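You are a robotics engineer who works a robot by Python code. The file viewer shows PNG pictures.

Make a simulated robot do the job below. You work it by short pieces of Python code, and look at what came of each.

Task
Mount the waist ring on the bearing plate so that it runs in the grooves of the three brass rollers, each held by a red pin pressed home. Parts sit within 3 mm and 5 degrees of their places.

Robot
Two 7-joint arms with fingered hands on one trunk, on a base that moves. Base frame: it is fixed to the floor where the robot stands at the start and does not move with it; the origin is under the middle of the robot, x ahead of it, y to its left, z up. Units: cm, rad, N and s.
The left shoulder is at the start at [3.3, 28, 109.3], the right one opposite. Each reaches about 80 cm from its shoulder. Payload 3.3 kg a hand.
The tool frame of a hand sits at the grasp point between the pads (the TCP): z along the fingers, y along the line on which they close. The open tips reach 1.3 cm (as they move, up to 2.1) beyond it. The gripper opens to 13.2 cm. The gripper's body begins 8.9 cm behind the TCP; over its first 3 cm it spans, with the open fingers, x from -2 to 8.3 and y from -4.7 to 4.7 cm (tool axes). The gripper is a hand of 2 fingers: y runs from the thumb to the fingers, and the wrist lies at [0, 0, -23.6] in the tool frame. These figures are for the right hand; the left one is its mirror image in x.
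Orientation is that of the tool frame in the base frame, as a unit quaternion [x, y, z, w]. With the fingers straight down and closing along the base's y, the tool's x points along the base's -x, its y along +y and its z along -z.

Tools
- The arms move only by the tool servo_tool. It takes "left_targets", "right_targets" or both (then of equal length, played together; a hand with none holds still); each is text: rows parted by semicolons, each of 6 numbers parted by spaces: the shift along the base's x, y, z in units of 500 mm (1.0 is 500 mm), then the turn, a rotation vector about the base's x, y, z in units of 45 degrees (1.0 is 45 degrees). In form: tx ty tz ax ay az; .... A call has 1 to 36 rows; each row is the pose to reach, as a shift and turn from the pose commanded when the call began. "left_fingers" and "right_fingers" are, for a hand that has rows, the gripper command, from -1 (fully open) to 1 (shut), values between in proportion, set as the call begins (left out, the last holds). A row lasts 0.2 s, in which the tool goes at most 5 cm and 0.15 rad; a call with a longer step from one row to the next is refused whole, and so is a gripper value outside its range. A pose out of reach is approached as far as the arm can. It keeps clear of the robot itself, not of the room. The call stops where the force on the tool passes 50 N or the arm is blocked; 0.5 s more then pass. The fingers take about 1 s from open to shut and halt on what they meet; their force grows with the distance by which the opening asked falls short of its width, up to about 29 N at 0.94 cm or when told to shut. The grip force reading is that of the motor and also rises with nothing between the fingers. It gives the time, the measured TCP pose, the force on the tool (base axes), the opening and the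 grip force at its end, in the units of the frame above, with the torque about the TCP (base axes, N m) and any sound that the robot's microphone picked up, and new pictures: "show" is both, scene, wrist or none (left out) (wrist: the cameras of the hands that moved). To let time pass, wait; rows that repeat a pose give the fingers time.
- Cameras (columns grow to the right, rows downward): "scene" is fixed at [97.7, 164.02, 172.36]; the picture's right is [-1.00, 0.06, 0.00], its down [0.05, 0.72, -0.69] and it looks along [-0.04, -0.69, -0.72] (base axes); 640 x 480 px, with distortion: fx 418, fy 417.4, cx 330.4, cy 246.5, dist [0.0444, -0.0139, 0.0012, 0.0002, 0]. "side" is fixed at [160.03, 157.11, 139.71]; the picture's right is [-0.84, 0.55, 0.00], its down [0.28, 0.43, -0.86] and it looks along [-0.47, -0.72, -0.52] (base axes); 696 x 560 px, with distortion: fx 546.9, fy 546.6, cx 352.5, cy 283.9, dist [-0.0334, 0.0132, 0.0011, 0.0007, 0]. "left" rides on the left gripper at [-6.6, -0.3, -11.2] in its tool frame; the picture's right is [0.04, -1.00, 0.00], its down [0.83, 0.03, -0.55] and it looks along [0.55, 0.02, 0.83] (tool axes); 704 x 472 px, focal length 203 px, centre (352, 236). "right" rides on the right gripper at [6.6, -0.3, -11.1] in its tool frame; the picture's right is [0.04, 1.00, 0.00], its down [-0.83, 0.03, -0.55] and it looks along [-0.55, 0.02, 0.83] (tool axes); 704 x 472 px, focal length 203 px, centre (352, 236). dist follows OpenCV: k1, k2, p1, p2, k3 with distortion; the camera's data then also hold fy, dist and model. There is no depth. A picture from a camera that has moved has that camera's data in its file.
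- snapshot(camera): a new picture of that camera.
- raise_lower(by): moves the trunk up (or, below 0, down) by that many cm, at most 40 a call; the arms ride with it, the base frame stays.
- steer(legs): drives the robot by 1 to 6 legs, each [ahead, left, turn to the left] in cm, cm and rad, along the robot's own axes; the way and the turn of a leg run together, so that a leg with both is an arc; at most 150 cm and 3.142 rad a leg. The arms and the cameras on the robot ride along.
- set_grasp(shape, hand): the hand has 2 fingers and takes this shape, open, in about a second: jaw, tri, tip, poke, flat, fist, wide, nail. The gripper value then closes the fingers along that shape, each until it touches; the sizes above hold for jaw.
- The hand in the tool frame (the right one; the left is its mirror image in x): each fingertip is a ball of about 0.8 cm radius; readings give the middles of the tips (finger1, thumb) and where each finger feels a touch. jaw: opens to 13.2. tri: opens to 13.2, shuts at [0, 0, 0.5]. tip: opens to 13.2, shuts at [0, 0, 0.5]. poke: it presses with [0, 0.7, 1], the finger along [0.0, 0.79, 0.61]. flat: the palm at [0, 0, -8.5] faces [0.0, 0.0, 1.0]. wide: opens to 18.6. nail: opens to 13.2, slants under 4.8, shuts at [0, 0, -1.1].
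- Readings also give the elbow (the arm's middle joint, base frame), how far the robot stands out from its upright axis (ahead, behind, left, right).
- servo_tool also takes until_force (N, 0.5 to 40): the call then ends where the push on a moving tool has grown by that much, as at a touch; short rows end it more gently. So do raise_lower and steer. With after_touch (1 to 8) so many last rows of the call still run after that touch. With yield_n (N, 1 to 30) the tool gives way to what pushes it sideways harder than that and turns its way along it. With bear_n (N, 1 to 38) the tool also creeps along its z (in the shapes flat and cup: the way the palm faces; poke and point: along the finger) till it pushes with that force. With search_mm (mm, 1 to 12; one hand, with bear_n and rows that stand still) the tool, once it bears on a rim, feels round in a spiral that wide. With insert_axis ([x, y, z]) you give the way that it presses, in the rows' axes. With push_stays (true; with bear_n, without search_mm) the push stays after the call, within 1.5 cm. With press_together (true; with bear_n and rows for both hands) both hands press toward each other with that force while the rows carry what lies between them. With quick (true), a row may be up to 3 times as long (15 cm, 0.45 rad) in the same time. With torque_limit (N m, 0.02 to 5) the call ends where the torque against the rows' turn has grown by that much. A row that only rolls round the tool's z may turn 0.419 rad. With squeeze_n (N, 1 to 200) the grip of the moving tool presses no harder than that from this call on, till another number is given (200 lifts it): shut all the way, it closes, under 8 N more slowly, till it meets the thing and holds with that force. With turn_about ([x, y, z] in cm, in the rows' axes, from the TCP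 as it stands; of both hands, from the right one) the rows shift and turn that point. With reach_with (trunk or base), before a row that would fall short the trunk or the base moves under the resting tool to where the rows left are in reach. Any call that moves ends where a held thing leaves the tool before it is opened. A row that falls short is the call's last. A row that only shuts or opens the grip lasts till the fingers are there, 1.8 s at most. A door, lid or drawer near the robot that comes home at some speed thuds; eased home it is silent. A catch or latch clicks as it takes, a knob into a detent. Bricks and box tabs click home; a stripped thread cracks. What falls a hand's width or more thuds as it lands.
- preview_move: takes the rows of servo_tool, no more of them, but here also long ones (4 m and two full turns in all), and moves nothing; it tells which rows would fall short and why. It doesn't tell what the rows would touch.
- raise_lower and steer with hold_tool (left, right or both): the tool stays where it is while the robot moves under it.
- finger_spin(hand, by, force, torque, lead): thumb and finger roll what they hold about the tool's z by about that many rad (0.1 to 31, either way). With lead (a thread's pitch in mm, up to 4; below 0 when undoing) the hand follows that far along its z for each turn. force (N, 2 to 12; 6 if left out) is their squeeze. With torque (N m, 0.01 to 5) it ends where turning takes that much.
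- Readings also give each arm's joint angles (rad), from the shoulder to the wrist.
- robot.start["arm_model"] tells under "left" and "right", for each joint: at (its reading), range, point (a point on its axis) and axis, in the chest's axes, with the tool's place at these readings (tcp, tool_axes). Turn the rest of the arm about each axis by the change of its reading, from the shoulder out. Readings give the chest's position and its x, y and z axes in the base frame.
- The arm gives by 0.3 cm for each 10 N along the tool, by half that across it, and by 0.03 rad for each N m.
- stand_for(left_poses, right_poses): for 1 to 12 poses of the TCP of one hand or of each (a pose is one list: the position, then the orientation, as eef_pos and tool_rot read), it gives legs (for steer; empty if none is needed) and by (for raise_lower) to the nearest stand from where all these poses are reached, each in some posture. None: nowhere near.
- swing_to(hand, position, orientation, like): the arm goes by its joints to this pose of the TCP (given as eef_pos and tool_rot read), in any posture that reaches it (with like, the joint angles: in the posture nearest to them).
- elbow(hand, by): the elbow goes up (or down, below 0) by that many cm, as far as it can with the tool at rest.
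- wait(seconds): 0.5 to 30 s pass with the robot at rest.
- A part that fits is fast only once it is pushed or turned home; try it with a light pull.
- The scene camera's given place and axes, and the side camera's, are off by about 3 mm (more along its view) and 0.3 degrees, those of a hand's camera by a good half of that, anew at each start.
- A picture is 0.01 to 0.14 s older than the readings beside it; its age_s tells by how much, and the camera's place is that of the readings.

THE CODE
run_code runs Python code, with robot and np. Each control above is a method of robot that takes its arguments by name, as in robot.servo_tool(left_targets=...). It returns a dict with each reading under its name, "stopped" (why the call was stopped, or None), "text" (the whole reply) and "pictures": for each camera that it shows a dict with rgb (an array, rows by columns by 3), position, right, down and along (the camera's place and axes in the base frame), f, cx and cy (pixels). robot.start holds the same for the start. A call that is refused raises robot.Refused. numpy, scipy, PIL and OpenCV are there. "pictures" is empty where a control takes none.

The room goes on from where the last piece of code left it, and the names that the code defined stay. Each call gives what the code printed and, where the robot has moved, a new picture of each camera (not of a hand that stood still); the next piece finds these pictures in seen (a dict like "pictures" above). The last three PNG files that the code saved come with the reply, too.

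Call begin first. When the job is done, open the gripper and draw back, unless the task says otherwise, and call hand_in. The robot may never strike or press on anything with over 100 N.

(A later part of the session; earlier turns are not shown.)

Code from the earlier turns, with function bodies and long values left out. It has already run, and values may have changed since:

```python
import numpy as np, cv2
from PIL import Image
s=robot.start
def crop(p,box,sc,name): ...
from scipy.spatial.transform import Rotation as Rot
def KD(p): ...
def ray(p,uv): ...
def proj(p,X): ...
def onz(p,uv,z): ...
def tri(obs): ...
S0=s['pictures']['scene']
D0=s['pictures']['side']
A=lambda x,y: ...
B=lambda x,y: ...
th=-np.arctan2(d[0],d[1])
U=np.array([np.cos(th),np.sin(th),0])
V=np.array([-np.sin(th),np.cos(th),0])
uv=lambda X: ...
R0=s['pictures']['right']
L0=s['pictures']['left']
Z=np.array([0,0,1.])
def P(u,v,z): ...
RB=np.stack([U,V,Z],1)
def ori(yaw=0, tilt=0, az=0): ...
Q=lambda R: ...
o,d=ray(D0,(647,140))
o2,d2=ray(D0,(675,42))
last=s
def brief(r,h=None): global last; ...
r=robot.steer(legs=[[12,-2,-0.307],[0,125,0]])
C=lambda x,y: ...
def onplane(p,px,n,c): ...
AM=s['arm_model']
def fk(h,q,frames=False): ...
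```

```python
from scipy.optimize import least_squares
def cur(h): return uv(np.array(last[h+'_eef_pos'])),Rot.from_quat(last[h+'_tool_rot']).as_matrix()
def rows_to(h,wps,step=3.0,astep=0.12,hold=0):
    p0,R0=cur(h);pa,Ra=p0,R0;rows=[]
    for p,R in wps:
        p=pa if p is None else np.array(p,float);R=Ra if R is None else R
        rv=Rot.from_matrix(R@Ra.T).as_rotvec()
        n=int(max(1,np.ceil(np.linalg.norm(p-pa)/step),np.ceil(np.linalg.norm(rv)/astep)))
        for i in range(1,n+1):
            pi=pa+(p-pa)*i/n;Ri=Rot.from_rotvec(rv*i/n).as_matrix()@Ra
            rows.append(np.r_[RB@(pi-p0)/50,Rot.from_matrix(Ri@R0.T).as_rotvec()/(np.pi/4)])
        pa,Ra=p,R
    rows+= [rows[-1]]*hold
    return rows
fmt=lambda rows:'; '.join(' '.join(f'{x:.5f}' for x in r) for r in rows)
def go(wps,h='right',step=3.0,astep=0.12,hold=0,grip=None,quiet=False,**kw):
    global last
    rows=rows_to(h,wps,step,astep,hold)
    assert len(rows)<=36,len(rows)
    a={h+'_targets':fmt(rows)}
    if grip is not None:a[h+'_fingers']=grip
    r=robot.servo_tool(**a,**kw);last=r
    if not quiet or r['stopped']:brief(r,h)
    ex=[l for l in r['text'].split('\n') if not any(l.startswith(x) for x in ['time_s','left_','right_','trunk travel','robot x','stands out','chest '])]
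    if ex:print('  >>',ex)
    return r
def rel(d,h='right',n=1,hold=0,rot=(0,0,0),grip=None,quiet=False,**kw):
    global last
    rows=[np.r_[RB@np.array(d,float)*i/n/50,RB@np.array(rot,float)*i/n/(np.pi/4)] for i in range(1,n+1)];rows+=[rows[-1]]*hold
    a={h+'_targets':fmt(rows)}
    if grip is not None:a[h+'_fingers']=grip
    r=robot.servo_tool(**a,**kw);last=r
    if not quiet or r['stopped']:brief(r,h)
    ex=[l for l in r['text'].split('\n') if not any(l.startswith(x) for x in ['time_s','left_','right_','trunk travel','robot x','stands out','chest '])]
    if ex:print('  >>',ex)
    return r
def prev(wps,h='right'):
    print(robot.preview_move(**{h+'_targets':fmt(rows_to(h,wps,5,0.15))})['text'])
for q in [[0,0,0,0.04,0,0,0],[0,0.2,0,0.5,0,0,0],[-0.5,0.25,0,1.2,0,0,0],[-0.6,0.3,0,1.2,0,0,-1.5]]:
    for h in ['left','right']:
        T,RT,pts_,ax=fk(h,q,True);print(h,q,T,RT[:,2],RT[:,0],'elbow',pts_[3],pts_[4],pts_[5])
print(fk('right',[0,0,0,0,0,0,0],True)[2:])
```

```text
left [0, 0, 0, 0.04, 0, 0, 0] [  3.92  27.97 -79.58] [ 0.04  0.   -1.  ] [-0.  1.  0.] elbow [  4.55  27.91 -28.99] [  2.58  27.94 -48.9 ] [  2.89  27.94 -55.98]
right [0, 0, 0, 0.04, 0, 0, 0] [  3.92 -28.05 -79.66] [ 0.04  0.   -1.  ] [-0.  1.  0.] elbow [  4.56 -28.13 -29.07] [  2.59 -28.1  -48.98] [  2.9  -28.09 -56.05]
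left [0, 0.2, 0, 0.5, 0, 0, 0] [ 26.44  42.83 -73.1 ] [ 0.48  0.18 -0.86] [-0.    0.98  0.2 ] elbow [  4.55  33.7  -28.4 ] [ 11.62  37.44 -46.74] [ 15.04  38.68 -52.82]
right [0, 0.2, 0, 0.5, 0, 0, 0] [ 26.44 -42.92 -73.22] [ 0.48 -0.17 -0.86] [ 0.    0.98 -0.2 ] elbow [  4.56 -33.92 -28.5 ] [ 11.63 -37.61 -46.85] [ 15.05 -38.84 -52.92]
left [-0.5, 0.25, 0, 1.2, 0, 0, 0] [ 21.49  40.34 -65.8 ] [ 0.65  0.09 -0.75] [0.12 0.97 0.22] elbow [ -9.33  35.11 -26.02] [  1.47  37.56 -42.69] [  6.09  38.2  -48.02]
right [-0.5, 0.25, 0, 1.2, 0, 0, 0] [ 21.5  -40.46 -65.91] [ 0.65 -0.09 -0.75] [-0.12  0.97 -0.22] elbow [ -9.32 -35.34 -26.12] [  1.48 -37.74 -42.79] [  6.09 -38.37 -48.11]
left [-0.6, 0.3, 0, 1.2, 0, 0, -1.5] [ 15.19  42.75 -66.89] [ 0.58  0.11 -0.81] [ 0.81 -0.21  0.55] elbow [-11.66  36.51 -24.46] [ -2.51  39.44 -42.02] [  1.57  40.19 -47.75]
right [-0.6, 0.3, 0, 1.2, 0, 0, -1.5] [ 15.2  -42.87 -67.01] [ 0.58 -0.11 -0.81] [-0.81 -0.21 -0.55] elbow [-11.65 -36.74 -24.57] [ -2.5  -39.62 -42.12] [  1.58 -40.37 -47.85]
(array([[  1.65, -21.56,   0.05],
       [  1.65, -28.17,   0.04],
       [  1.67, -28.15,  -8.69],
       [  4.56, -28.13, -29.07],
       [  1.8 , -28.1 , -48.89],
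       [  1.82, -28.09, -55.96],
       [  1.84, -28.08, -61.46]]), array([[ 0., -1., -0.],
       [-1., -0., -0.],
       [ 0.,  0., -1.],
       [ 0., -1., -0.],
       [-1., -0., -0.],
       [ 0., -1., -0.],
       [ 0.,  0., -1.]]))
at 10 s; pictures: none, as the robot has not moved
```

```python
def base():
    b=last['robot x, y, heading'];p=uv(np.array([b[0],b[1],0]));return np.array([p[0],p[1],b[2]-th])
def drive(u,v,hd=0,**kw):
    b=base();d=np.array([u,v])-b[:2];c,s_=np.cos(b[2]),np.sin(b[2])
    legs=[[float(c*d[0]+s_*d[1]),float(-s_*d[0]+c*d[1]),0]]
    if abs(hd-b[2])>0.02:legs.append([0,0,float(hd-b[2])])
    r=robot.steer(legs=legs,**kw);brief(r);return r
r=drive(30,152)
prev([((72,141,110),ori()),((75,141,92),ori())])
```

```text
t=12.7 stopped=None base(uv)=[ 29.29 152.41] hd=-0.013 chest=[ 30.   152.65 124.45]
 left: [ 60.65 179.31 122.73] F=[-0.95 -0.3   0.  ] M=[ 0.02  0.02 -0.02] w=13.18 g=0.1 q=[2.82, 0.485, -2.183, 1.84, -1.457, 1.018, -2.075] elb=[ 42.66 191.6  149.15]
 right: [ 64.02 149.97 118.13] F=[0.35 0.22 0.1 ] M=[ 0.01  0.   -0.02] w=13.18 g=0.0 q=[2.454, -0.209, -1.869, 1.223, -1.456, 0.958, 1.354] elb=[ 50.09 132.89 144.85]
every row is in reach
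right fingertips at the last pose, as now bent (base frame): [[115.7, 119.1, 91.7], [111.3, 105.0, 91.7]]
at 13 s; pictures: scene, right, left, side
```

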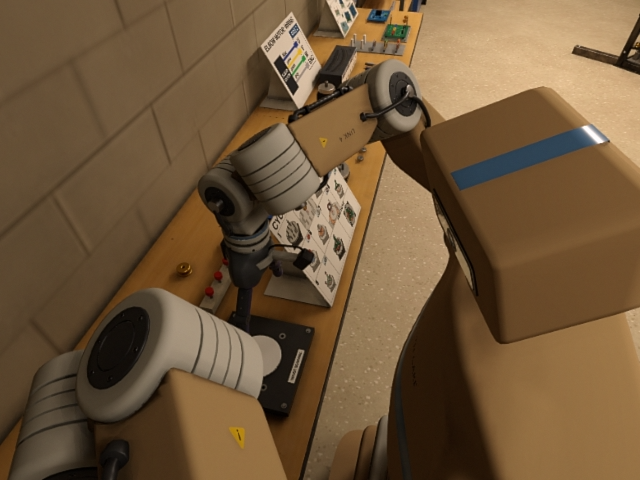

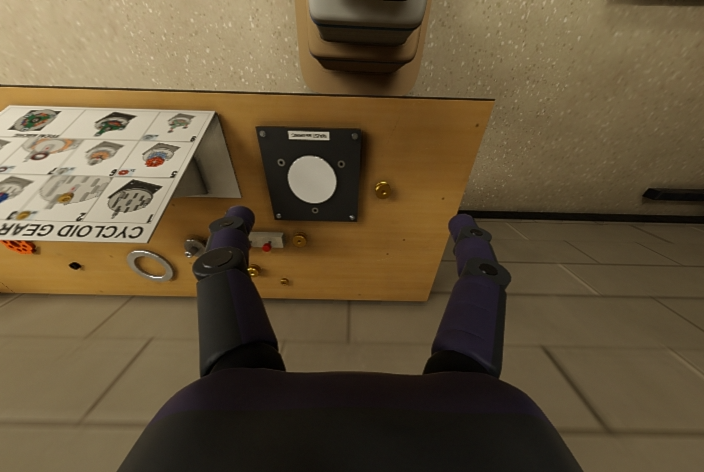

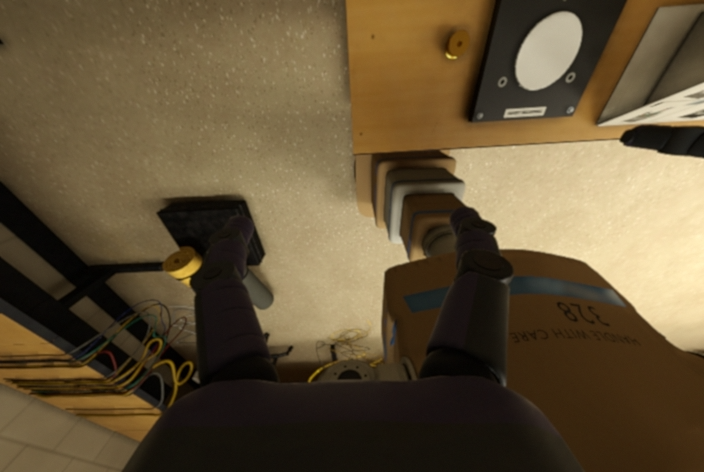

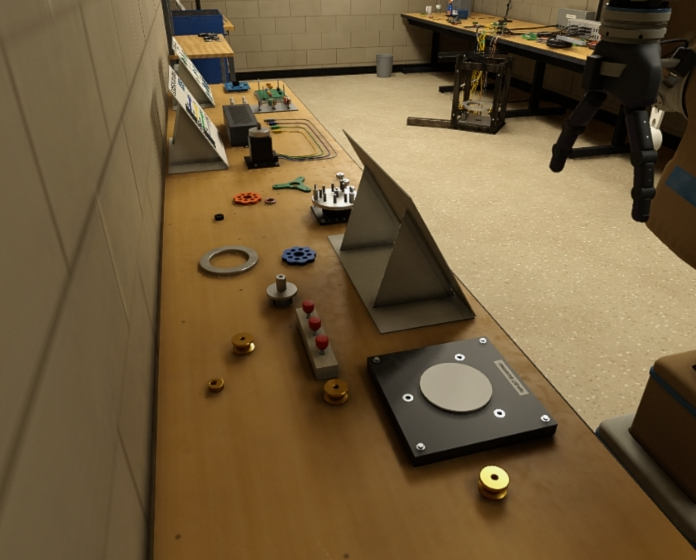

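```python
VIEWS={}
def snap(name,cam='right'):
    r=robot.snapshot(camera=cam);p=r['pictures'][cam];VIEWS[name]=dict(p)
    if cam in('left','right'):VIEWS[name]['tcp']=cur(cam)
    return VIEWS[name]
def big(p,name,box=None,sc=2,rot=True):
    im=Image.fromarray(p['rgb'])
    if box:im=im.crop(box)
    im=im.resize((int(im.width*sc),int(im.height*sc)),Image.BICUBIC);im.save(name)
go([((72,141,110),ori()),((76,141,92),ori())],hold=2)
p=snap('pl1');print({k:v for k,v in p.items() if k!='rgb'});big(p,'a.png',(150,0,554,380),3)
```

```text
t=16.6 stopped=None base(uv)=[ 29.27 152.39] hd=-0.013 chest=[ 30.09 152.47 124.51]
 right: [ 75.77 140.98  92.14] F=[ 0.01  0.63 -0.6 ] M=[-0.02 -0.05 -0.02] w=13.18 g=0.1 q=[1.826, -0.065, -2.229, 1.14, -1.033, 0.483, 1.248] elb=[ 59.86 128.38 129.88]
  >> ["right joints allow a turn about the tool's z of: [2.094, -4.538]"]
{'position': array([108.04, 113.6 , 103.27]), 'right': array([ 0.26,  0.96, -0.  ]), 'down': array([ 0.8 , -0.22,  0.55]), 'along': array([ 0.53, -0.15, -0.83]), 'f': 203.2, 'cx': 352.0, 'cy': 236.0, 'age_s': 0.04, 'tcp': (array([ 75.77, 140.98,  92.14]), array([[-0.95,  0.3 ,  0.  ],
       [ 0.3 ,  0.95, -0.  ],
       [-0.  ,  0.  , -1.  ]]))}
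at 17 s; pictures: scene, right, side, a.png
```

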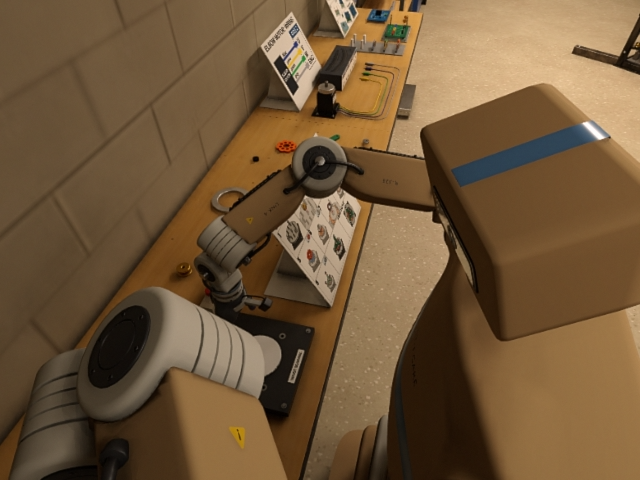

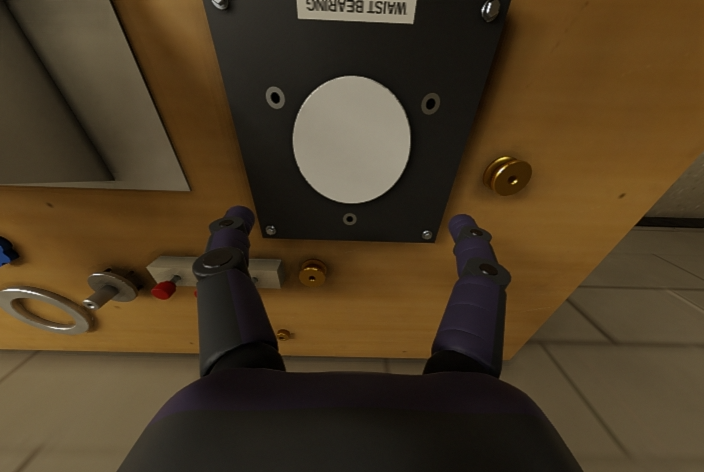

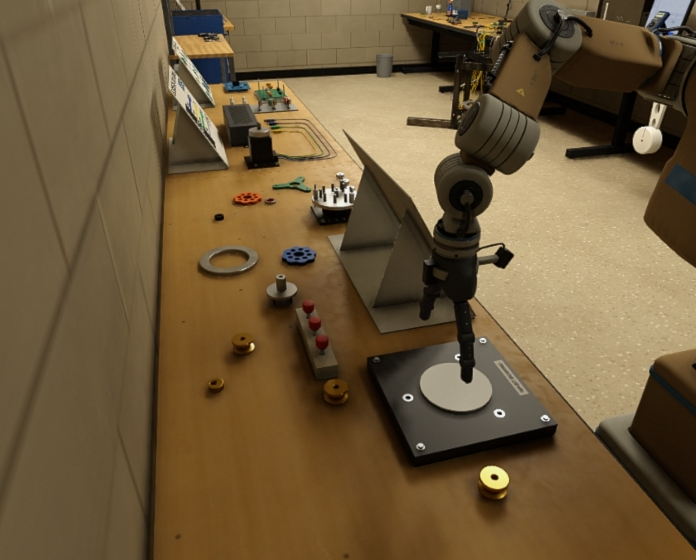

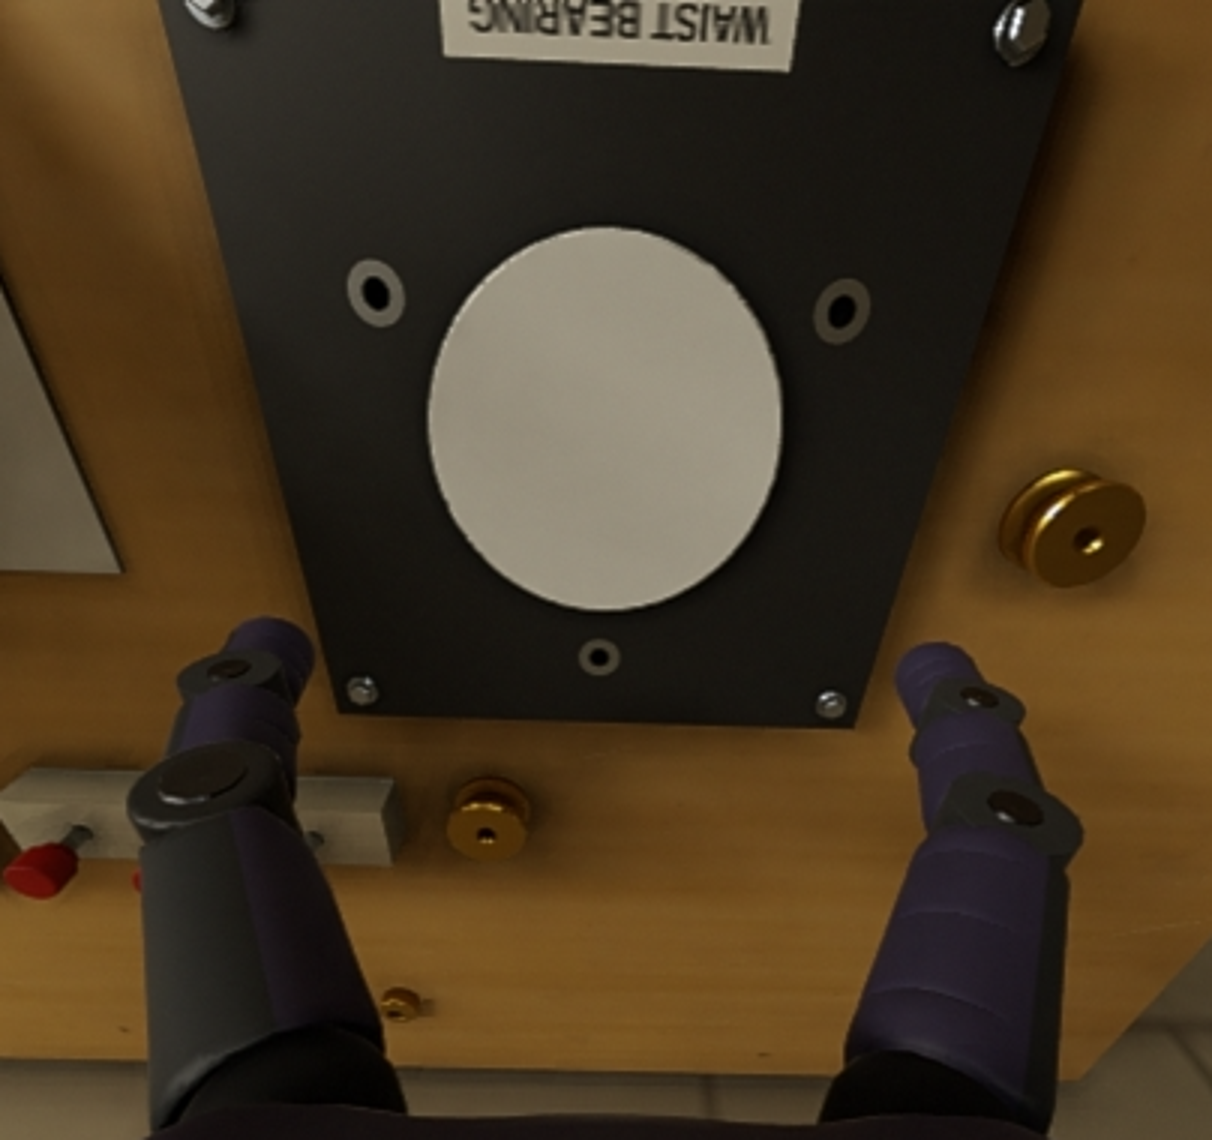

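```python
for nm,pos,R in [('pl2',(76,141,87),ori()),('pl3',(74,143,88),ori(1.0)),('pl4',(72,143,88),ori(2.1)),('pl5',(70,141,88),ori(3.1))]:
    go([(pos,R)],astep=0.14,hold=3);snap(nm)
def ortho(p,c,z,half,res=0.02):
    n=int(round(2*half/res))+1
    a=np.linspace(half,-half,n)
    uu,vv=np.meshgrid(c[0]+a,c[1]+a,indexing='ij')   # up = +u, left = +v
    X=uu.reshape(-1,1)*U+vv.reshape(-1,1)*V+z*Z
    if 'dist' in p: m=proj(p,X)
    else:
        d=X-p['position'];w=d@p['along'];m=np.stack([p['cx']+p['f']*(d@p['right'])/w,p['cy']+p['f']*(d@p['down'])/w],1)
    m=m.reshape(n,n,2).astype(np.float32)
    return cv2.remap(p['rgb'],m[...,0],m[...,1],cv2.INTER_CUBIC)
def sheet(ims,name,cols=3):
    h,w=ims[0].shape[:2];rows=(len(ims)+cols-1)//cols
    o=np.zeros((rows*h,cols*w,3),np.uint8)
    for i,im in enumerate(ims):o[i//cols*h:(i//cols+1)*h,i%cols*w:(i%cols+1)*w]=im
    Image.fromarray(o).save(name)
sheet([ortho(VIEWS[k],(73,141),82.3,12,0.05) for k in ['pl1','pl2','pl3','pl4','pl5']],'a.png')
```

```text
t=17.7 stopped=None base(uv)=[ 29.27 152.39] hd=-0.013 chest=[ 30.05 152.6  123.88]
 right: [ 75.92 140.93  87.22] F=[ 0.45  0.25 -0.5 ] M=[ 0.04  0.02 -0.02] w=13.18 g=0.1 q=[1.709, -0.087, -2.238, 1.045, -1.016, 0.428, 1.201] elb=[ 60.12 128.57 125.86]
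  >> ["right joints allow a turn about the tool's z of: [2.269, -4.363]"]
t=20.0 stopped=None base(uv)=[ 29.27 152.39] hd=-0.013 chest=[ 30.17 152.56 123.59]
 right: [ 74.04 143.09  87.8 ] F=[-0.6  -0.08 -0.8 ] M=[ 0.   -0.01  0.02] w=13.18 g=0.2 q=[1.759, -0.103, -2.229, 1.161, -0.991, 0.415, 0.318] elb=[ 59.81 129.29 127.07]
  >> ["right joints allow a turn about the tool's z of: [2.967, -3.491]"]
t=22.3 stopped=None base(uv)=[ 29.27 152.39] hd=-0.013 chest=[ 30.   152.51 123.84]
 right: [ 72.02 143.05  87.92] F=[0.73 0.02 0.2 ] M=[0.01 0.03 0.  ] w=13.18 g=0.1 q=[1.794, -0.073, -2.234, 1.309, -0.955, 0.363, -0.689] elb=[ 59.79 127.83 128.1 ]
  >> ["right joints allow a turn about the tool's z of: [4.014, -2.443]"]
t=24.6 stopped=None base(uv)=[ 29.27 152.39] hd=-0.013 chest=[ 30.06 152.65 124.15]
 right: [ 70.07 140.89  88.16] F=[-0.57  0.14  0.4 ] M=[0.   0.02 0.  ] w=13.18 g=0.0 q=[1.824, 0.014, -2.244, 1.485, -0.915, 0.286, -1.621] elb=[ 60.05 125.66 129.36]
  >> ["right joints allow a turn about the tool's z of: [4.887, -1.571]"]
at 25 s; pictures: scene, right, side, a.png
```

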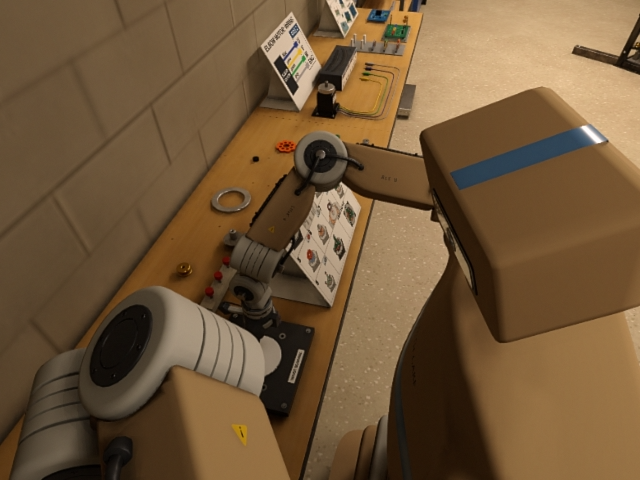

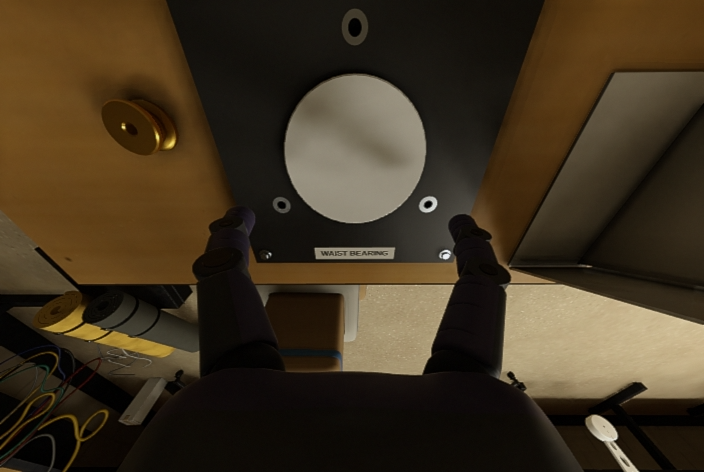

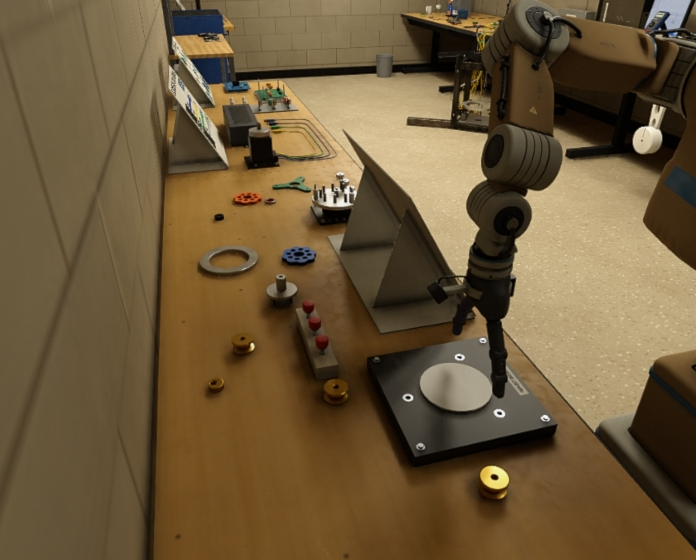

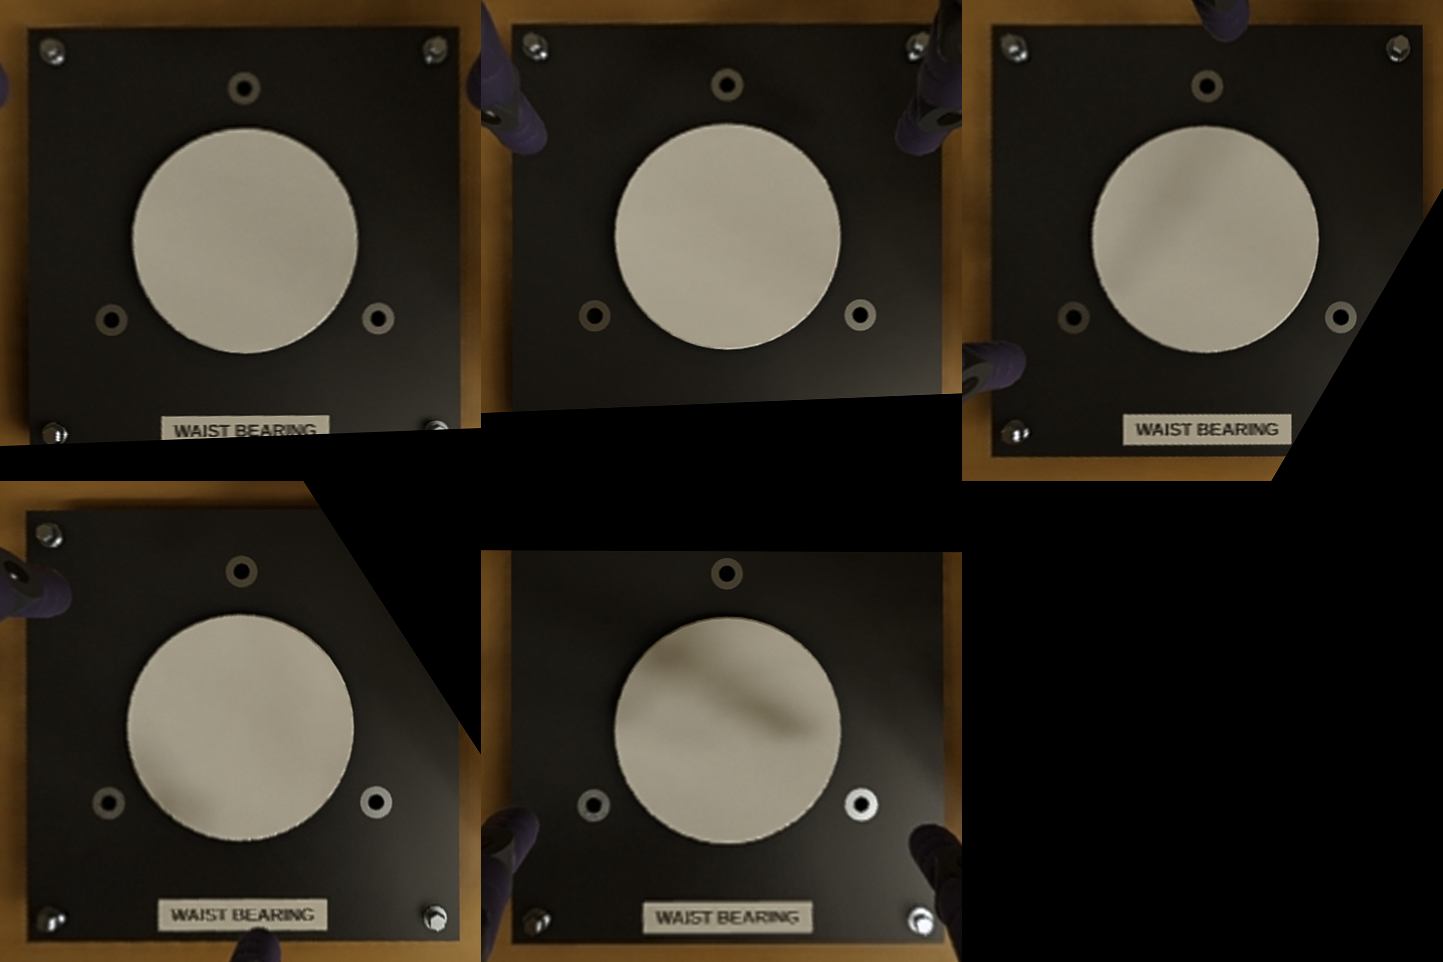

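```python
from scipy import ndimage as ndi
def find_washer(p,c,z,r1=0.36,r2=0.8):
    res=0.02;half=1.6
    g=ortho(p,c,z,half,res).astype(np.float32).mean(2)
    k=int(1.05/res);yy,xx=np.mgrid[-k:k+1,-k:k+1]*res;rr=np.hypot(xx,yy)
    t=ndi.gaussian_filter(((rr>r1)&(rr<r2)).astype(np.float32),2)
    m=cv2.matchTemplate(g,t,cv2.TM_CCOEFF_NORMED);i,j=np.unravel_index(m.argmax(),m.shape)
    di=dj=0
    if 0<i<m.shape[0]-1 and 0<j<m.shape[1]-1:
        di=0.5*(m[i-1,j]-m[i+1,j])/(m[i-1,j]-2*m[i,j]+m[i+1,j]);dj=0.5*(m[i,j-1]-m[i,j+1])/(m[i,j-1]-2*m[i,j]+m[i,j+1])
    return np.array([c[0]+half-(i+di+k)*res,c[1]+half-(j+dj+k)*res]),m.max()
H0={'F':(80.7,140.8),'R':(69.15,134.1),'L':(69.1,147.4)}
OBS=[]
for nm in ['pl1','pl2','pl3','pl4','pl5']:
    for i,(k,c) in enumerate(H0.items()):
        x,sc=find_washer(VIEWS[nm],c,82.3);px=proj(VIEWS[nm],P(*x,82.3))[0];OBS.append((nm,i,px));print(nm,k,x,round(sc,2))
def corr(p,c):
    M=np.stack([p['right'],p['down'],p['along']],1);M2=M@Rot.from_rotvec(c[3:6]).as_matrix()
    q=dict(p);q['position']=p['position']+M@c[:3];q['right'],q['down'],q['along']=M2.T;return q
def resid(x):
    out=[]
    for nm,i,px in OBS: out+=list(proj(corr(VIEWS[nm],x[:6]),P(x[6+2*i],x[7+2*i],x[12]))[0]-px)
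    return np.r_[np.array(out)/0.5,x[:3]/0.2,x[3:6]/0.004]
sol=least_squares(resid,np.r_[np.zeros(6),np.array(list(H0.values())).ravel(),82.3],x_scale=[.1]*3+[.003]*3+[.1]*7)
np.set_printoptions(precision=3)
print(sol.x,'\n',sol.fun[:30].reshape(5,6)*0.5);print(np.sqrt(np.diag(np.linalg.inv(sol.jac.T@sol.jac))))
```

```text
pl1 F [ 80.61 140.81] 0.93
pl1 R [ 69.09 134.11] 0.93
pl1 L [ 69.02 147.45] 0.89
pl2 F [ 80.78 140.71] 0.95
pl2 R [ 69.27 134.06] 0.92
pl2 L [ 69.23 147.33] 0.87
pl3 F [ 80.72 140.76] 0.93
pl3 R [ 69.15 134.08] 0.89
pl3 L [ 69.14 147.43] 0.88
pl4 F [ 80.5  140.94] 0.89
pl4 R [ 68.96 134.21] 0.93
pl4 L [ 68.91 147.58] 0.94
pl5 F [ 80.39 140.72] 0.89
pl5 R [ 68.84 134.  ] 0.96
pl5 L [ 68.8  147.38] 0.96
[  0.113  -0.344  -0.14   -0.007  -0.003  -0.005  80.692 140.743  68.986 133.896  68.901 147.467  81.964] 
 [[-0.774  0.786 -1.021  1.279 -0.777  1.55 ]
 [-0.086 -0.653 -0.959 -0.884  0.679 -1.059]
 [ 1.322  0.286  0.725  1.252  0.696  0.352]
 [ 0.272 -0.817  0.427 -0.426  0.228 -0.73 ]
 [-0.485 -0.221 -0.502 -0.127  0.077 -0.344]]
[0.059 0.129 0.172 0.003 0.003 0.004 0.115 0.036 0.069 0.103 0.07  0.102 0.327]
at 25 s; pictures: none, as the robot has not moved
```

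```python
CAL=sol.x[:6].copy()
b=base();n=U+V;c=P(b[0],b[1],0)@n
for px in [(652,366),(598,430)]:
    print(uv(onplane(seen['side'],px,n,c))-[b[0],b[1],0])
print('stretcher',[uv(onz(R0,(704-1300/2,472-615/2),z)) for z in (10,30,50)])
sheet([ortho(p,(103.2,86.6),81.2,9,0.04) for p in (S0,D0,VIEWS['pl1'])]+[ortho(p,(95,100),80.5,45,0.2) for p in (S0,D0,VIEWS['pl1'])],'a.png')
def chestpose(u,v,hd,z):
    tilt=0.0177+(124.3-z)*0.00326
    Rc=Rot.from_euler('z',hd).as_matrix()@Rot.from_euler('y',tilt).as_matrix()
    return np.array([u,v,z])+Rc@np.array([0.7+(124.3-z)*0.07,0,0]),Rc
def ik(h,pos,R,st,q0,w=0.3):
    pc,Rc=chestpose(*st);Tt=Rc.T@(np.array(pos)-pc);Rt=Rc.T@RB.T@R
    rg=np.array(AM[h]['range']);q0=np.clip(q0,rg[:,0]+.03,rg[:,1]-.03)
    def f(q):
        T,RT=fk(h,q);return np.r_[T-Tt,30*Rot.from_matrix(RT@Rt.T).as_rotvec(),w*(q-q0)]
    so=least_squares(f,q0,bounds=(rg[:,0]+.02,rg[:,1]-.02))
    T,RT,pp,_=fk(h,so.x,True)
    return so.x,np.linalg.norm(so.fun[:6]),(Rc@np.vstack([pp,T]).T).T+pc
def signdist(pp):
    a=np.linspace(0,1,15);S=np.array([[59.6+t*14.9,v,80.4+t*26] for t in a for v in np.linspace(79.4,121.6,25)])
    L=np.vstack([pp[i]+np.outer(a,pp[i+1]-pp[i]) for i in [1,2,3,4,5,6]])
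    return np.min(np.linalg.norm(L[:,None]-S[None],axis=2))
q0=np.array([1.75,-0.08,-2.23,1.2,-1.0,0.42,1.2])
for st in [(38,130,0.8,124),(38,125,0.8,124),(38,110,0.8,124),(38,140,0.8,124)]:
    print(st)
    for k,pos in dict(ring=(97.8,86.6,81.5),C=(103.4,119.3,81.8),pin3=(91,116.5,85.5),B=(90.9,135.7,82),F=(80.7,140.8,84),Rr=(69,134,84),A=(75.5,157.8,82)).items():
        q,e,pp=ik('right',pos,ori(),st,q0);print('  ',k,q,round(e,2),round(signdist(pp),1),pp[3])
```

```text
[ 9.004 -9.004 81.057]
[ 12.368 -12.368  63.728]
stretcher [array([ 103.025, -126.031,   10.   ]), array([  88.555, -100.719,   30.   ]), array([ 74.084, -75.408,  50.   ])]
(38, 130, 0.8, 124)
   ring [ 1.492  1.67  -2.225  1.041 -0.899  0.358  0.295] 0.01 16.5 [ 80.242  91.147 122.314]
   C [ 1.691  0.95  -2.437  1.195 -0.844  0.319  1.14 ] 0.01 17.9 [ 89.018 109.634 123.764]
   pin3 [ 1.956  1.317 -2.399  1.954 -1.102 -0.085  1.379] 0.01 16.5 [ 86.221  99.445 125.342]
   B [ 1.67   0.622 -2.272  1.51  -0.924  0.104  1.699] 0.01 18.1 [ 88.182 119.421 124.25 ]
   F [ 1.697  0.429 -2.184  1.737 -0.998  0.011  2.079] 0.01 18.7 [ 86.17  124.801 125.416]
   Rr [ 1.723  0.297 -2.264  2.253 -0.962 -0.282  2.62 ] 0.02 12.4 [ 84.312 128.01  126.082]
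   A [ 1.481 -0.265 -2.209  0.651 -1.09   0.402  1.85 ] 0.01 17.8 [ 71.729 138.433 119.461]
(38, 125, 0.8, 124)
   ring [ 1.553  1.678 -2.166  1.221 -0.972  0.206  0.405] 0.01 16.5 [ 80.223  86.121 122.407]
   C [ 1.643  0.815 -2.389  1.105 -0.865  0.356  1.206] 0.0 17.6 [ 89.065 108.65  123.128]
   pin3 [ 1.948  1.1   -2.458  1.916 -0.99  -0.028  1.535] 0.01 16.5 [ 88.09  100.053 127.157]
   B [ 1.619  0.465 -2.216  1.301 -0.965  0.185  1.685] 0.01 17.5 [ 86.641 118.833 123.161]
   F [ 1.651  0.288 -2.125  1.499 -1.041  0.098  2.02 ] 0.01 18.1 [ 84.096 123.465 124.359]
   Rr [ 1.688  0.23  -2.164  2.062 -1.017 -0.167  2.555] 0.01 12.4 [ 83.108 124.791 125.354]
   A [ 1.5   -0.381 -2.546  0.556 -0.813  0.675  2.081] 2.21 17.3 [ 69.219 134.414 119.395]
(38, 110, 0.8, 124)
   ring [ 1.809  1.445 -2.391  1.525 -0.973  0.053  0.885] 0.01 17.3 [ 84.516  76.339 123.178]
   C [ 1.424  0.242 -2.546  0.358 -0.855  0.811  1.326] 0.5 12.9 [ 83.179 108.323 117.041]
   pin3 [ 1.758  0.623 -2.258  1.55  -0.988  0.151  1.724] 0.01 16.5 [ 88.098  99.33  126.485]
   B [ 1.443 -0.129 -2.546  0.377 -0.867  0.748  1.692] 2.21 9.9 [ 75.578 115.91  117.593]
   F [ 1.491 -0.334 -2.546  0.421 -0.916  0.755  1.888] 1.56 11.4 [ 70.473 118.902 119.112]
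   Rr [ 1.576 -0.11  -2.019  1.254 -1.142  0.125  2.194] 0.01 12.4 [ 75.696 116.633 122.477]
   A [ 1.501 -0.381 -2.546  0.51  -0.586  0.605  2.193] 12.99 12.1 [ 69.225 119.419 119.44 ]
(38, 140, 0.8, 124)
   ring [ 0.445  1.51  -2.058  0.607  0.088  0.903  0.899] 0.13 14.3 [ 81.011 102.357 119.517]
   C [ 1.772  1.188 -2.522  1.233 -0.839  0.301  0.927] 0.01 18.0 [ 87.595 112.75  123.995]
   pin3 [ 1.721  1.695 -2.042  1.927 -1.259 -0.133  1.015] 0.01 16.5 [ 80.168 101.058 122.543]
   B [ 1.777  0.92  -2.417  1.783 -0.871 -0.022  1.605] 0.01 18.8 [ 89.038 120.492 125.53 ]
   F [ 1.794  0.692 -2.357  2.087 -0.92  -0.158  2.077] 0.01 19.5 [ 88.532 127.131 126.918]
   Rr [ 1.748  0.424 -2.546  2.493 -0.802 -0.544  2.56 ] 1.09 13.1 [ 86.371 134.283 126.068]
   A [ 1.582  0.16  -2.095  1.484 -1.049  0.04   2.136] 0.01 19.8 [ 81.744 141.438 122.465]
at 25 s; pictures: a.png
```

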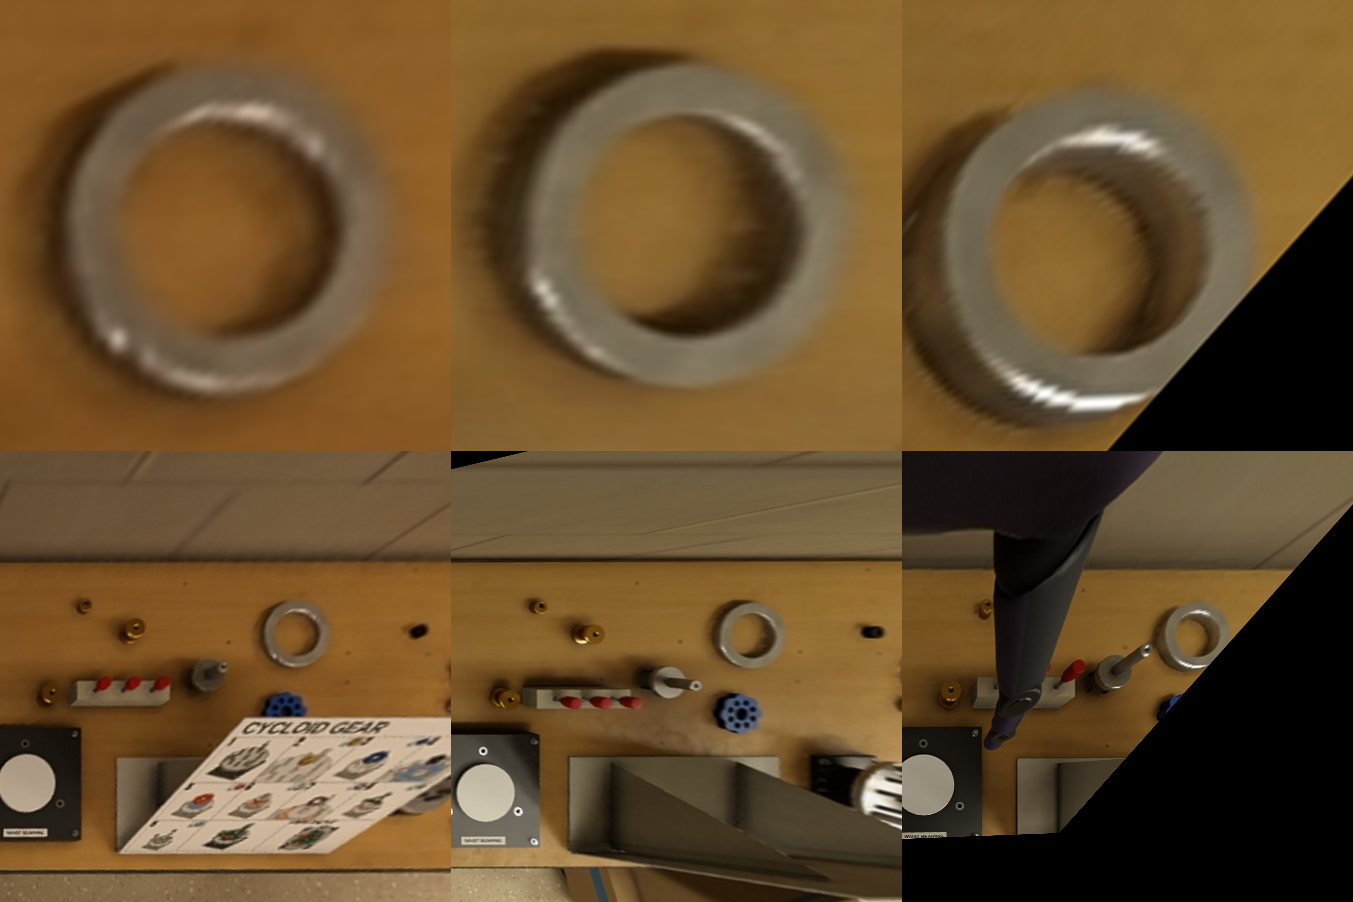

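```python
go([((70,141,100),ori(2.0)),((69,143,113),ori(0.0))],astep=0.14,step=4)
r=robot.steer(legs=[[0,0,0.81]]);brief(r)
r=drive(37.5,130,0.8)
```

```text
t=29.8 stopped=None base(uv)=[ 29.275 152.387] hd=-0.013 chest=[ 29.986 152.526 123.86 ]
 right: [ 68.804 142.95  113.09 ] F=[ 0.496 -0.578  0.6  ] M=[0.007 0.013 0.03 ] w=13.18 g=0.1 q=[2.374, -0.014, -2.047, 1.41, -1.239, 0.848, 1.36] elb=[ 52.623 127.182 143.77 ]
  >> ["right joints allow a turn about the tool's z of: [1.745, -4.712]"]
t=32.1 stopped=None base(uv)=[ 29.388 152.527] hd=0.792 chest=[ 29.667 153.076 123.97 ]
 left: [ 31.778 193.472 122.92 ] F=[-0.578 -0.496  0.5  ] M=[-0.013  0.007  0.   ] w=13.18 g=0.0 q=[2.833, 0.475, -2.196, 1.826, -1.463, 1.03, -2.096] elb=[ 10.042 188.757 148.95 ]
 right: [ 63.708 174.418 113.04 ] F=[ 0.812 -0.584 -0.2  ] M=[0.013 0.025 0.02 ] w=13.18 g=0.0 q=[2.374, -0.014, -2.047, 1.41, -1.239, 0.848, 1.356] elb=[ 64.023 151.805 143.93 ]
t=34.1 stopped=None base(uv)=[ 37.75 130.49] hd=0.801 chest=[ 37.68  130.814 124.03 ]
 left: [ 39.552 171.271 122.68 ] F=[ 0.758 -0.077 -0.2  ] M=[-0.035 -0.022 -0.02 ] w=13.18 g=0.0 q=[2.831, 0.473, -2.199, 1.822, -1.463, 1.028, -2.098] elb=[ 17.973 166.291 149.05 ]
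 right: [ 71.462 152.347 112.96 ] F=[0.412 0.024 0.3  ] M=[-0.051 -0.005  0.   ] w=13.18 g=0.0 q=[2.372, -0.016, -2.049, 1.407, -1.239, 0.85, 1.356] elb=[ 71.946 129.567 143.6  ]
at 34 s; pictures: scene, right, left, side
```

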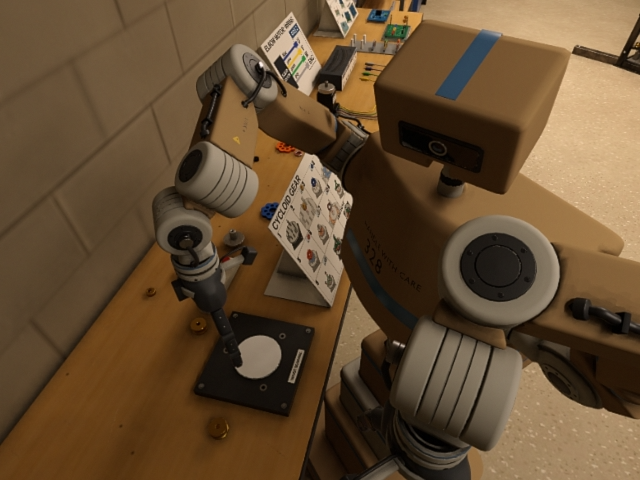

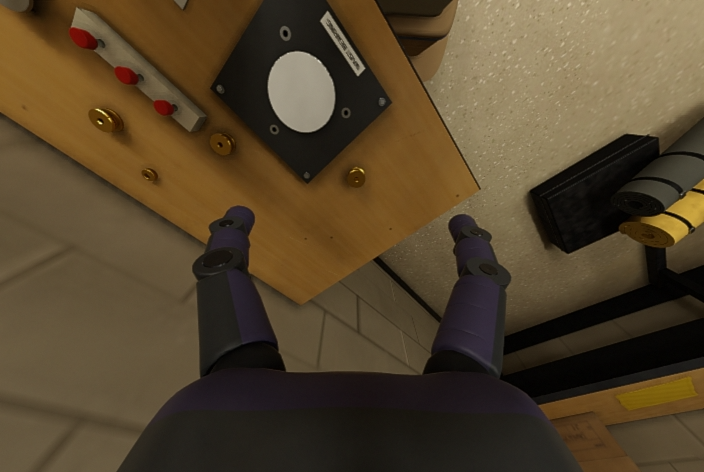

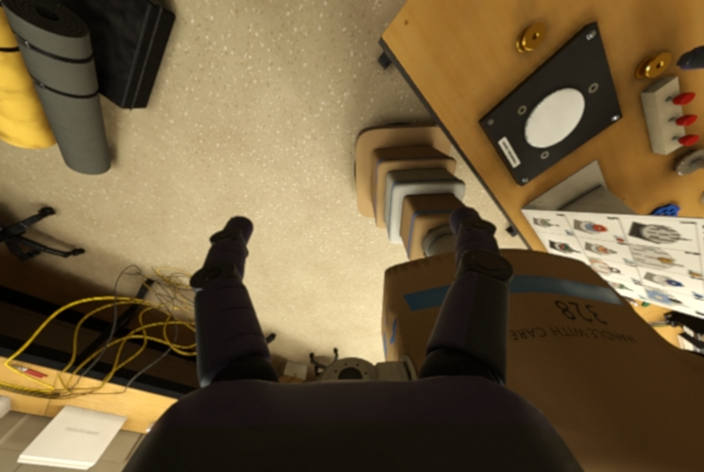

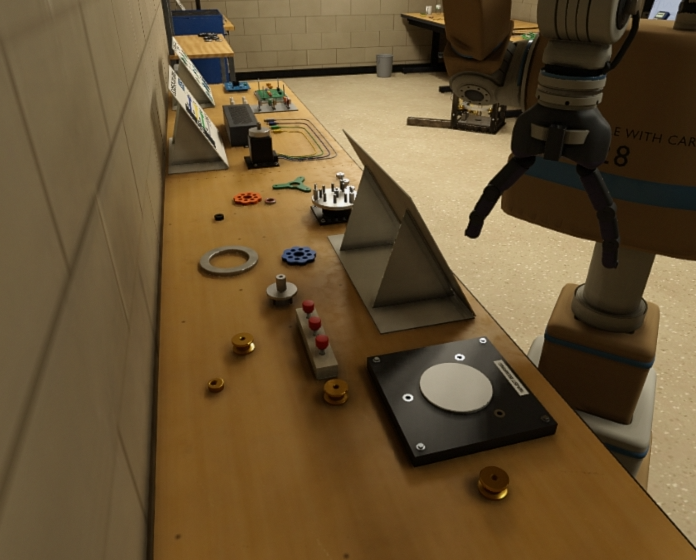

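```python
go([((88,148,100),ori()),((90,148,88),ori())],grip=1,hold=2)
snap('v1')
go([((90,148,83),ori())],hold=1)
r=rel((0,0,-2.4),n=12,until_force=2);print(r['right_fingertips'])
r=robot.wait(seconds=0.5);brief(r,'right')
go([((90,148,86),ori()),((80,147,86),ori()),((80,147,84.6),ori())],hold=1)
r=rel((0,0,-2.0),n=10,until_force=2)
r=robot.wait(seconds=0.5);brief(r,'right')
go([((80,147,86.5),ori()),((74,141,86.5),ori()),((74,141,85),ori())],hold=1)
r=rel((0,0,-2.0),n=10,until_force=2)
r=robot.wait(seconds=0.5);brief(r,'right')
go([((74,141,89),ori())],hold=1)
```

```text
t=37.5 stopped=None base(uv)=[ 37.735 130.538] hd=0.801 chest=[ 37.78 130.73 123.66]
 right: [ 90.015 147.835  87.89 ] F=[-0.191 -0.06   0.6  ] M=[0.02  0.038 0.01 ] w=7.14 g=0.0 q=[1.728, 0.253, -2.232, 1.084, -1.056, 0.398, 1.691] elb=[ 82.72  129.133 126.11 ]
  >> ["right joints allow a turn about the tool's z of: [1.571, -4.887]"]
t=38.7 stopped=None base(uv)=[ 37.735 130.538] hd=0.801 chest=[ 37.773 130.717 123.66 ]
 right: [ 90.109 147.833  83.12 ] F=[-0.621  0.644 -0.4  ] M=[ 0.013 -0.007  0.   ] w=4.77 g=2.5 q=[1.588, 0.222, -2.194, 0.946, -1.038, 0.346, 1.62] elb=[ 81.926 130.026 122.25 ]
  >> ["right joints allow a turn about the tool's z of: [2.094, -4.887]"]
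t=41.3 stopped=stopped in row 10 (right hand): the force on the tool changed by as much as was asked; the commanded pose now lies on the row's line, as far along as the tool got base(uv)=[ 37.735 130.538] hd=0.801 chest=[ 37.789 130.733 123.66 ]
 right: [ 90.05  148.056  81.51 ] F=[ 0.352  0.215 -0.1  ] M=[-0.001 -0.032  0.   ] w=0.03 g=0.0 q=[1.543, 0.194, -2.208, 0.881, -1.014, 0.351, 1.602] elb=[ 81.709 130.283 120.7  ]
  >> ["right joints allow a turn about the tool's z of: [2.094, -4.887]", "stopped in row 10 (right hand): the force on the tool changed by as much as was asked; the commanded pose now lies on the row's line, as far along as the tool got"]
[[0.02, 0.33, 0.5], [-0.05, -1.48, 0.5]]
t=41.8 stopped=None base(uv)=[ 37.735 130.538] hd=0.801 chest=[ 37.773 130.717 123.66 ]
 right: [ 90.01  147.949  81.42 ] F=[1.014 0.109 0.4  ] M=[ 0.006 -0.019  0.01 ] w=0.02 g=28.7 q=[1.543, 0.199, -2.204, 0.888, -1.014, 0.346, 1.606] elb=[ 81.719 130.653 120.86 ]
t=43.6 stopped=None base(uv)=[ 37.735 130.538] hd=0.801 chest=[ 37.674 130.665 123.88 ]
 right: [ 79.822 147.016  84.81 ] F=[ 0.208  1.008 -0.5  ] M=[ 0.035 -0.01   0.01 ] w=0.02 g=28.9 q=[1.625, 0.291, -2.021, 1.473, -1.134, 0.077, 1.981] elb=[ 83.172 128.258 123.66 ]
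  >> ["right joints allow a turn about the tool's z of: [1.047, -5.236]"]
t=45.6 stopped=stopped in row 7 (right hand): the force on the tool changed by as much as was asked; the commanded pose now lies on the row's line, as far along as the tool got base(uv)=[ 37.735 130.538] hd=0.801 chest=[ 37.636 130.653 123.88 ]
 right: [ 80.105 146.884  83.59 ] F=[ 0.442 -0.071  1.2  ] M=[ 0.009 -0.029  0.   ] w=0.02 g=28.7 q=[1.595, 0.288, -2.03, 1.445, -1.115, 0.061, 1.962] elb=[ 83.235 128.425 122.82 ]
  >> ["right joints allow a turn about the tool's z of: [1.222, -5.236]", "stopped in row 7 (right hand): the force on the tool changed by as much as was asked; the commanded pose now lies on the row's line, as far along as the tool got"]
t=46.2 stopped=None base(uv)=[ 37.735 130.538] hd=0.801 chest=[ 37.636 130.653 123.88 ]
 right: [ 80.105 146.884  83.59 ] F=[-0.191 -0.06   1.8  ] M=[-0.016 -0.016 -0.01 ] w=0.02 g=29.3 q=[1.595, 0.288, -2.03, 1.445, -1.115, 0.061, 1.962] elb=[ 83.235 128.425 122.82 ]
t=48.4 stopped=None base(uv)=[ 37.735 130.538] hd=0.801 chest=[ 37.675 130.729 123.91 ]
 right: [ 73.915 141.127  84.93 ] F=[-0.662  0.107  1.2  ] M=[-0.013  0.007 -0.02 ] w=0.02 g=28.9 q=[1.6, 0.396, -1.962, 1.904, -1.197, -0.113, 2.283] elb=[ 84.504 125.584 123.45 ]
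  >> ["right joints allow a turn about the tool's z of: [0.698, -5.411]"]
t=50.1 stopped=stopped in row 6 (right hand): the force on the tool changed by as much as was asked; the commanded pose now lies on the row's line, as far along as the tool got base(uv)=[ 37.735 130.538] hd=0.801 chest=[ 37.675 130.729 123.91 ]
 right: [ 73.793 141.047  84.24 ] F=[0.322 0.311 0.7  ] M=[-0.016 -0.016  0.   ] w=0.02 g=28.8 q=[1.58, 0.393, -1.97, 1.887, -1.187, -0.131, 2.269] elb=[ 84.748 126.111 122.68 ]
  >> ["right joints allow a turn about the tool's z of: [0.698, -5.411]", "stopped in row 6 (right hand): the force on the tool changed by as much as was asked; the commanded pose now lies on the row's line, as far along as the tool got"]
t=50.6 stopped=None base(uv)=[ 37.735 130.538] hd=0.801 chest=[ 37.672 130.738 123.91 ]
 right: [ 73.786 141.034  84.24 ] F=[0.417 0.341 1.8  ] M=[-0.013  0.007 -0.01 ] w=0.02 g=28.8 q=[1.58, 0.393, -1.97, 1.887, -1.187, -0.131, 2.269] elb=[ 84.748 126.111 122.68 ]
t=51.7 stopped=None base(uv)=[ 37.735 130.538] hd=0.801 chest=[ 37.688 130.754 123.94 ]
 right: [ 73.934 141.164  89.05 ] F=[0.447 0.245 0.1  ] M=[0.001 0.032 0.   ] w=0.02 g=29.1 q=[1.721, 0.407, -1.946, 1.974, -1.225, -0.012, 2.342] elb=[ 84.636 125.531 126.79 ]
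  >> ["right joints allow a turn about the tool's z of: [0.698, -5.411]"]
at 52 s; pictures: scene, right, side
```

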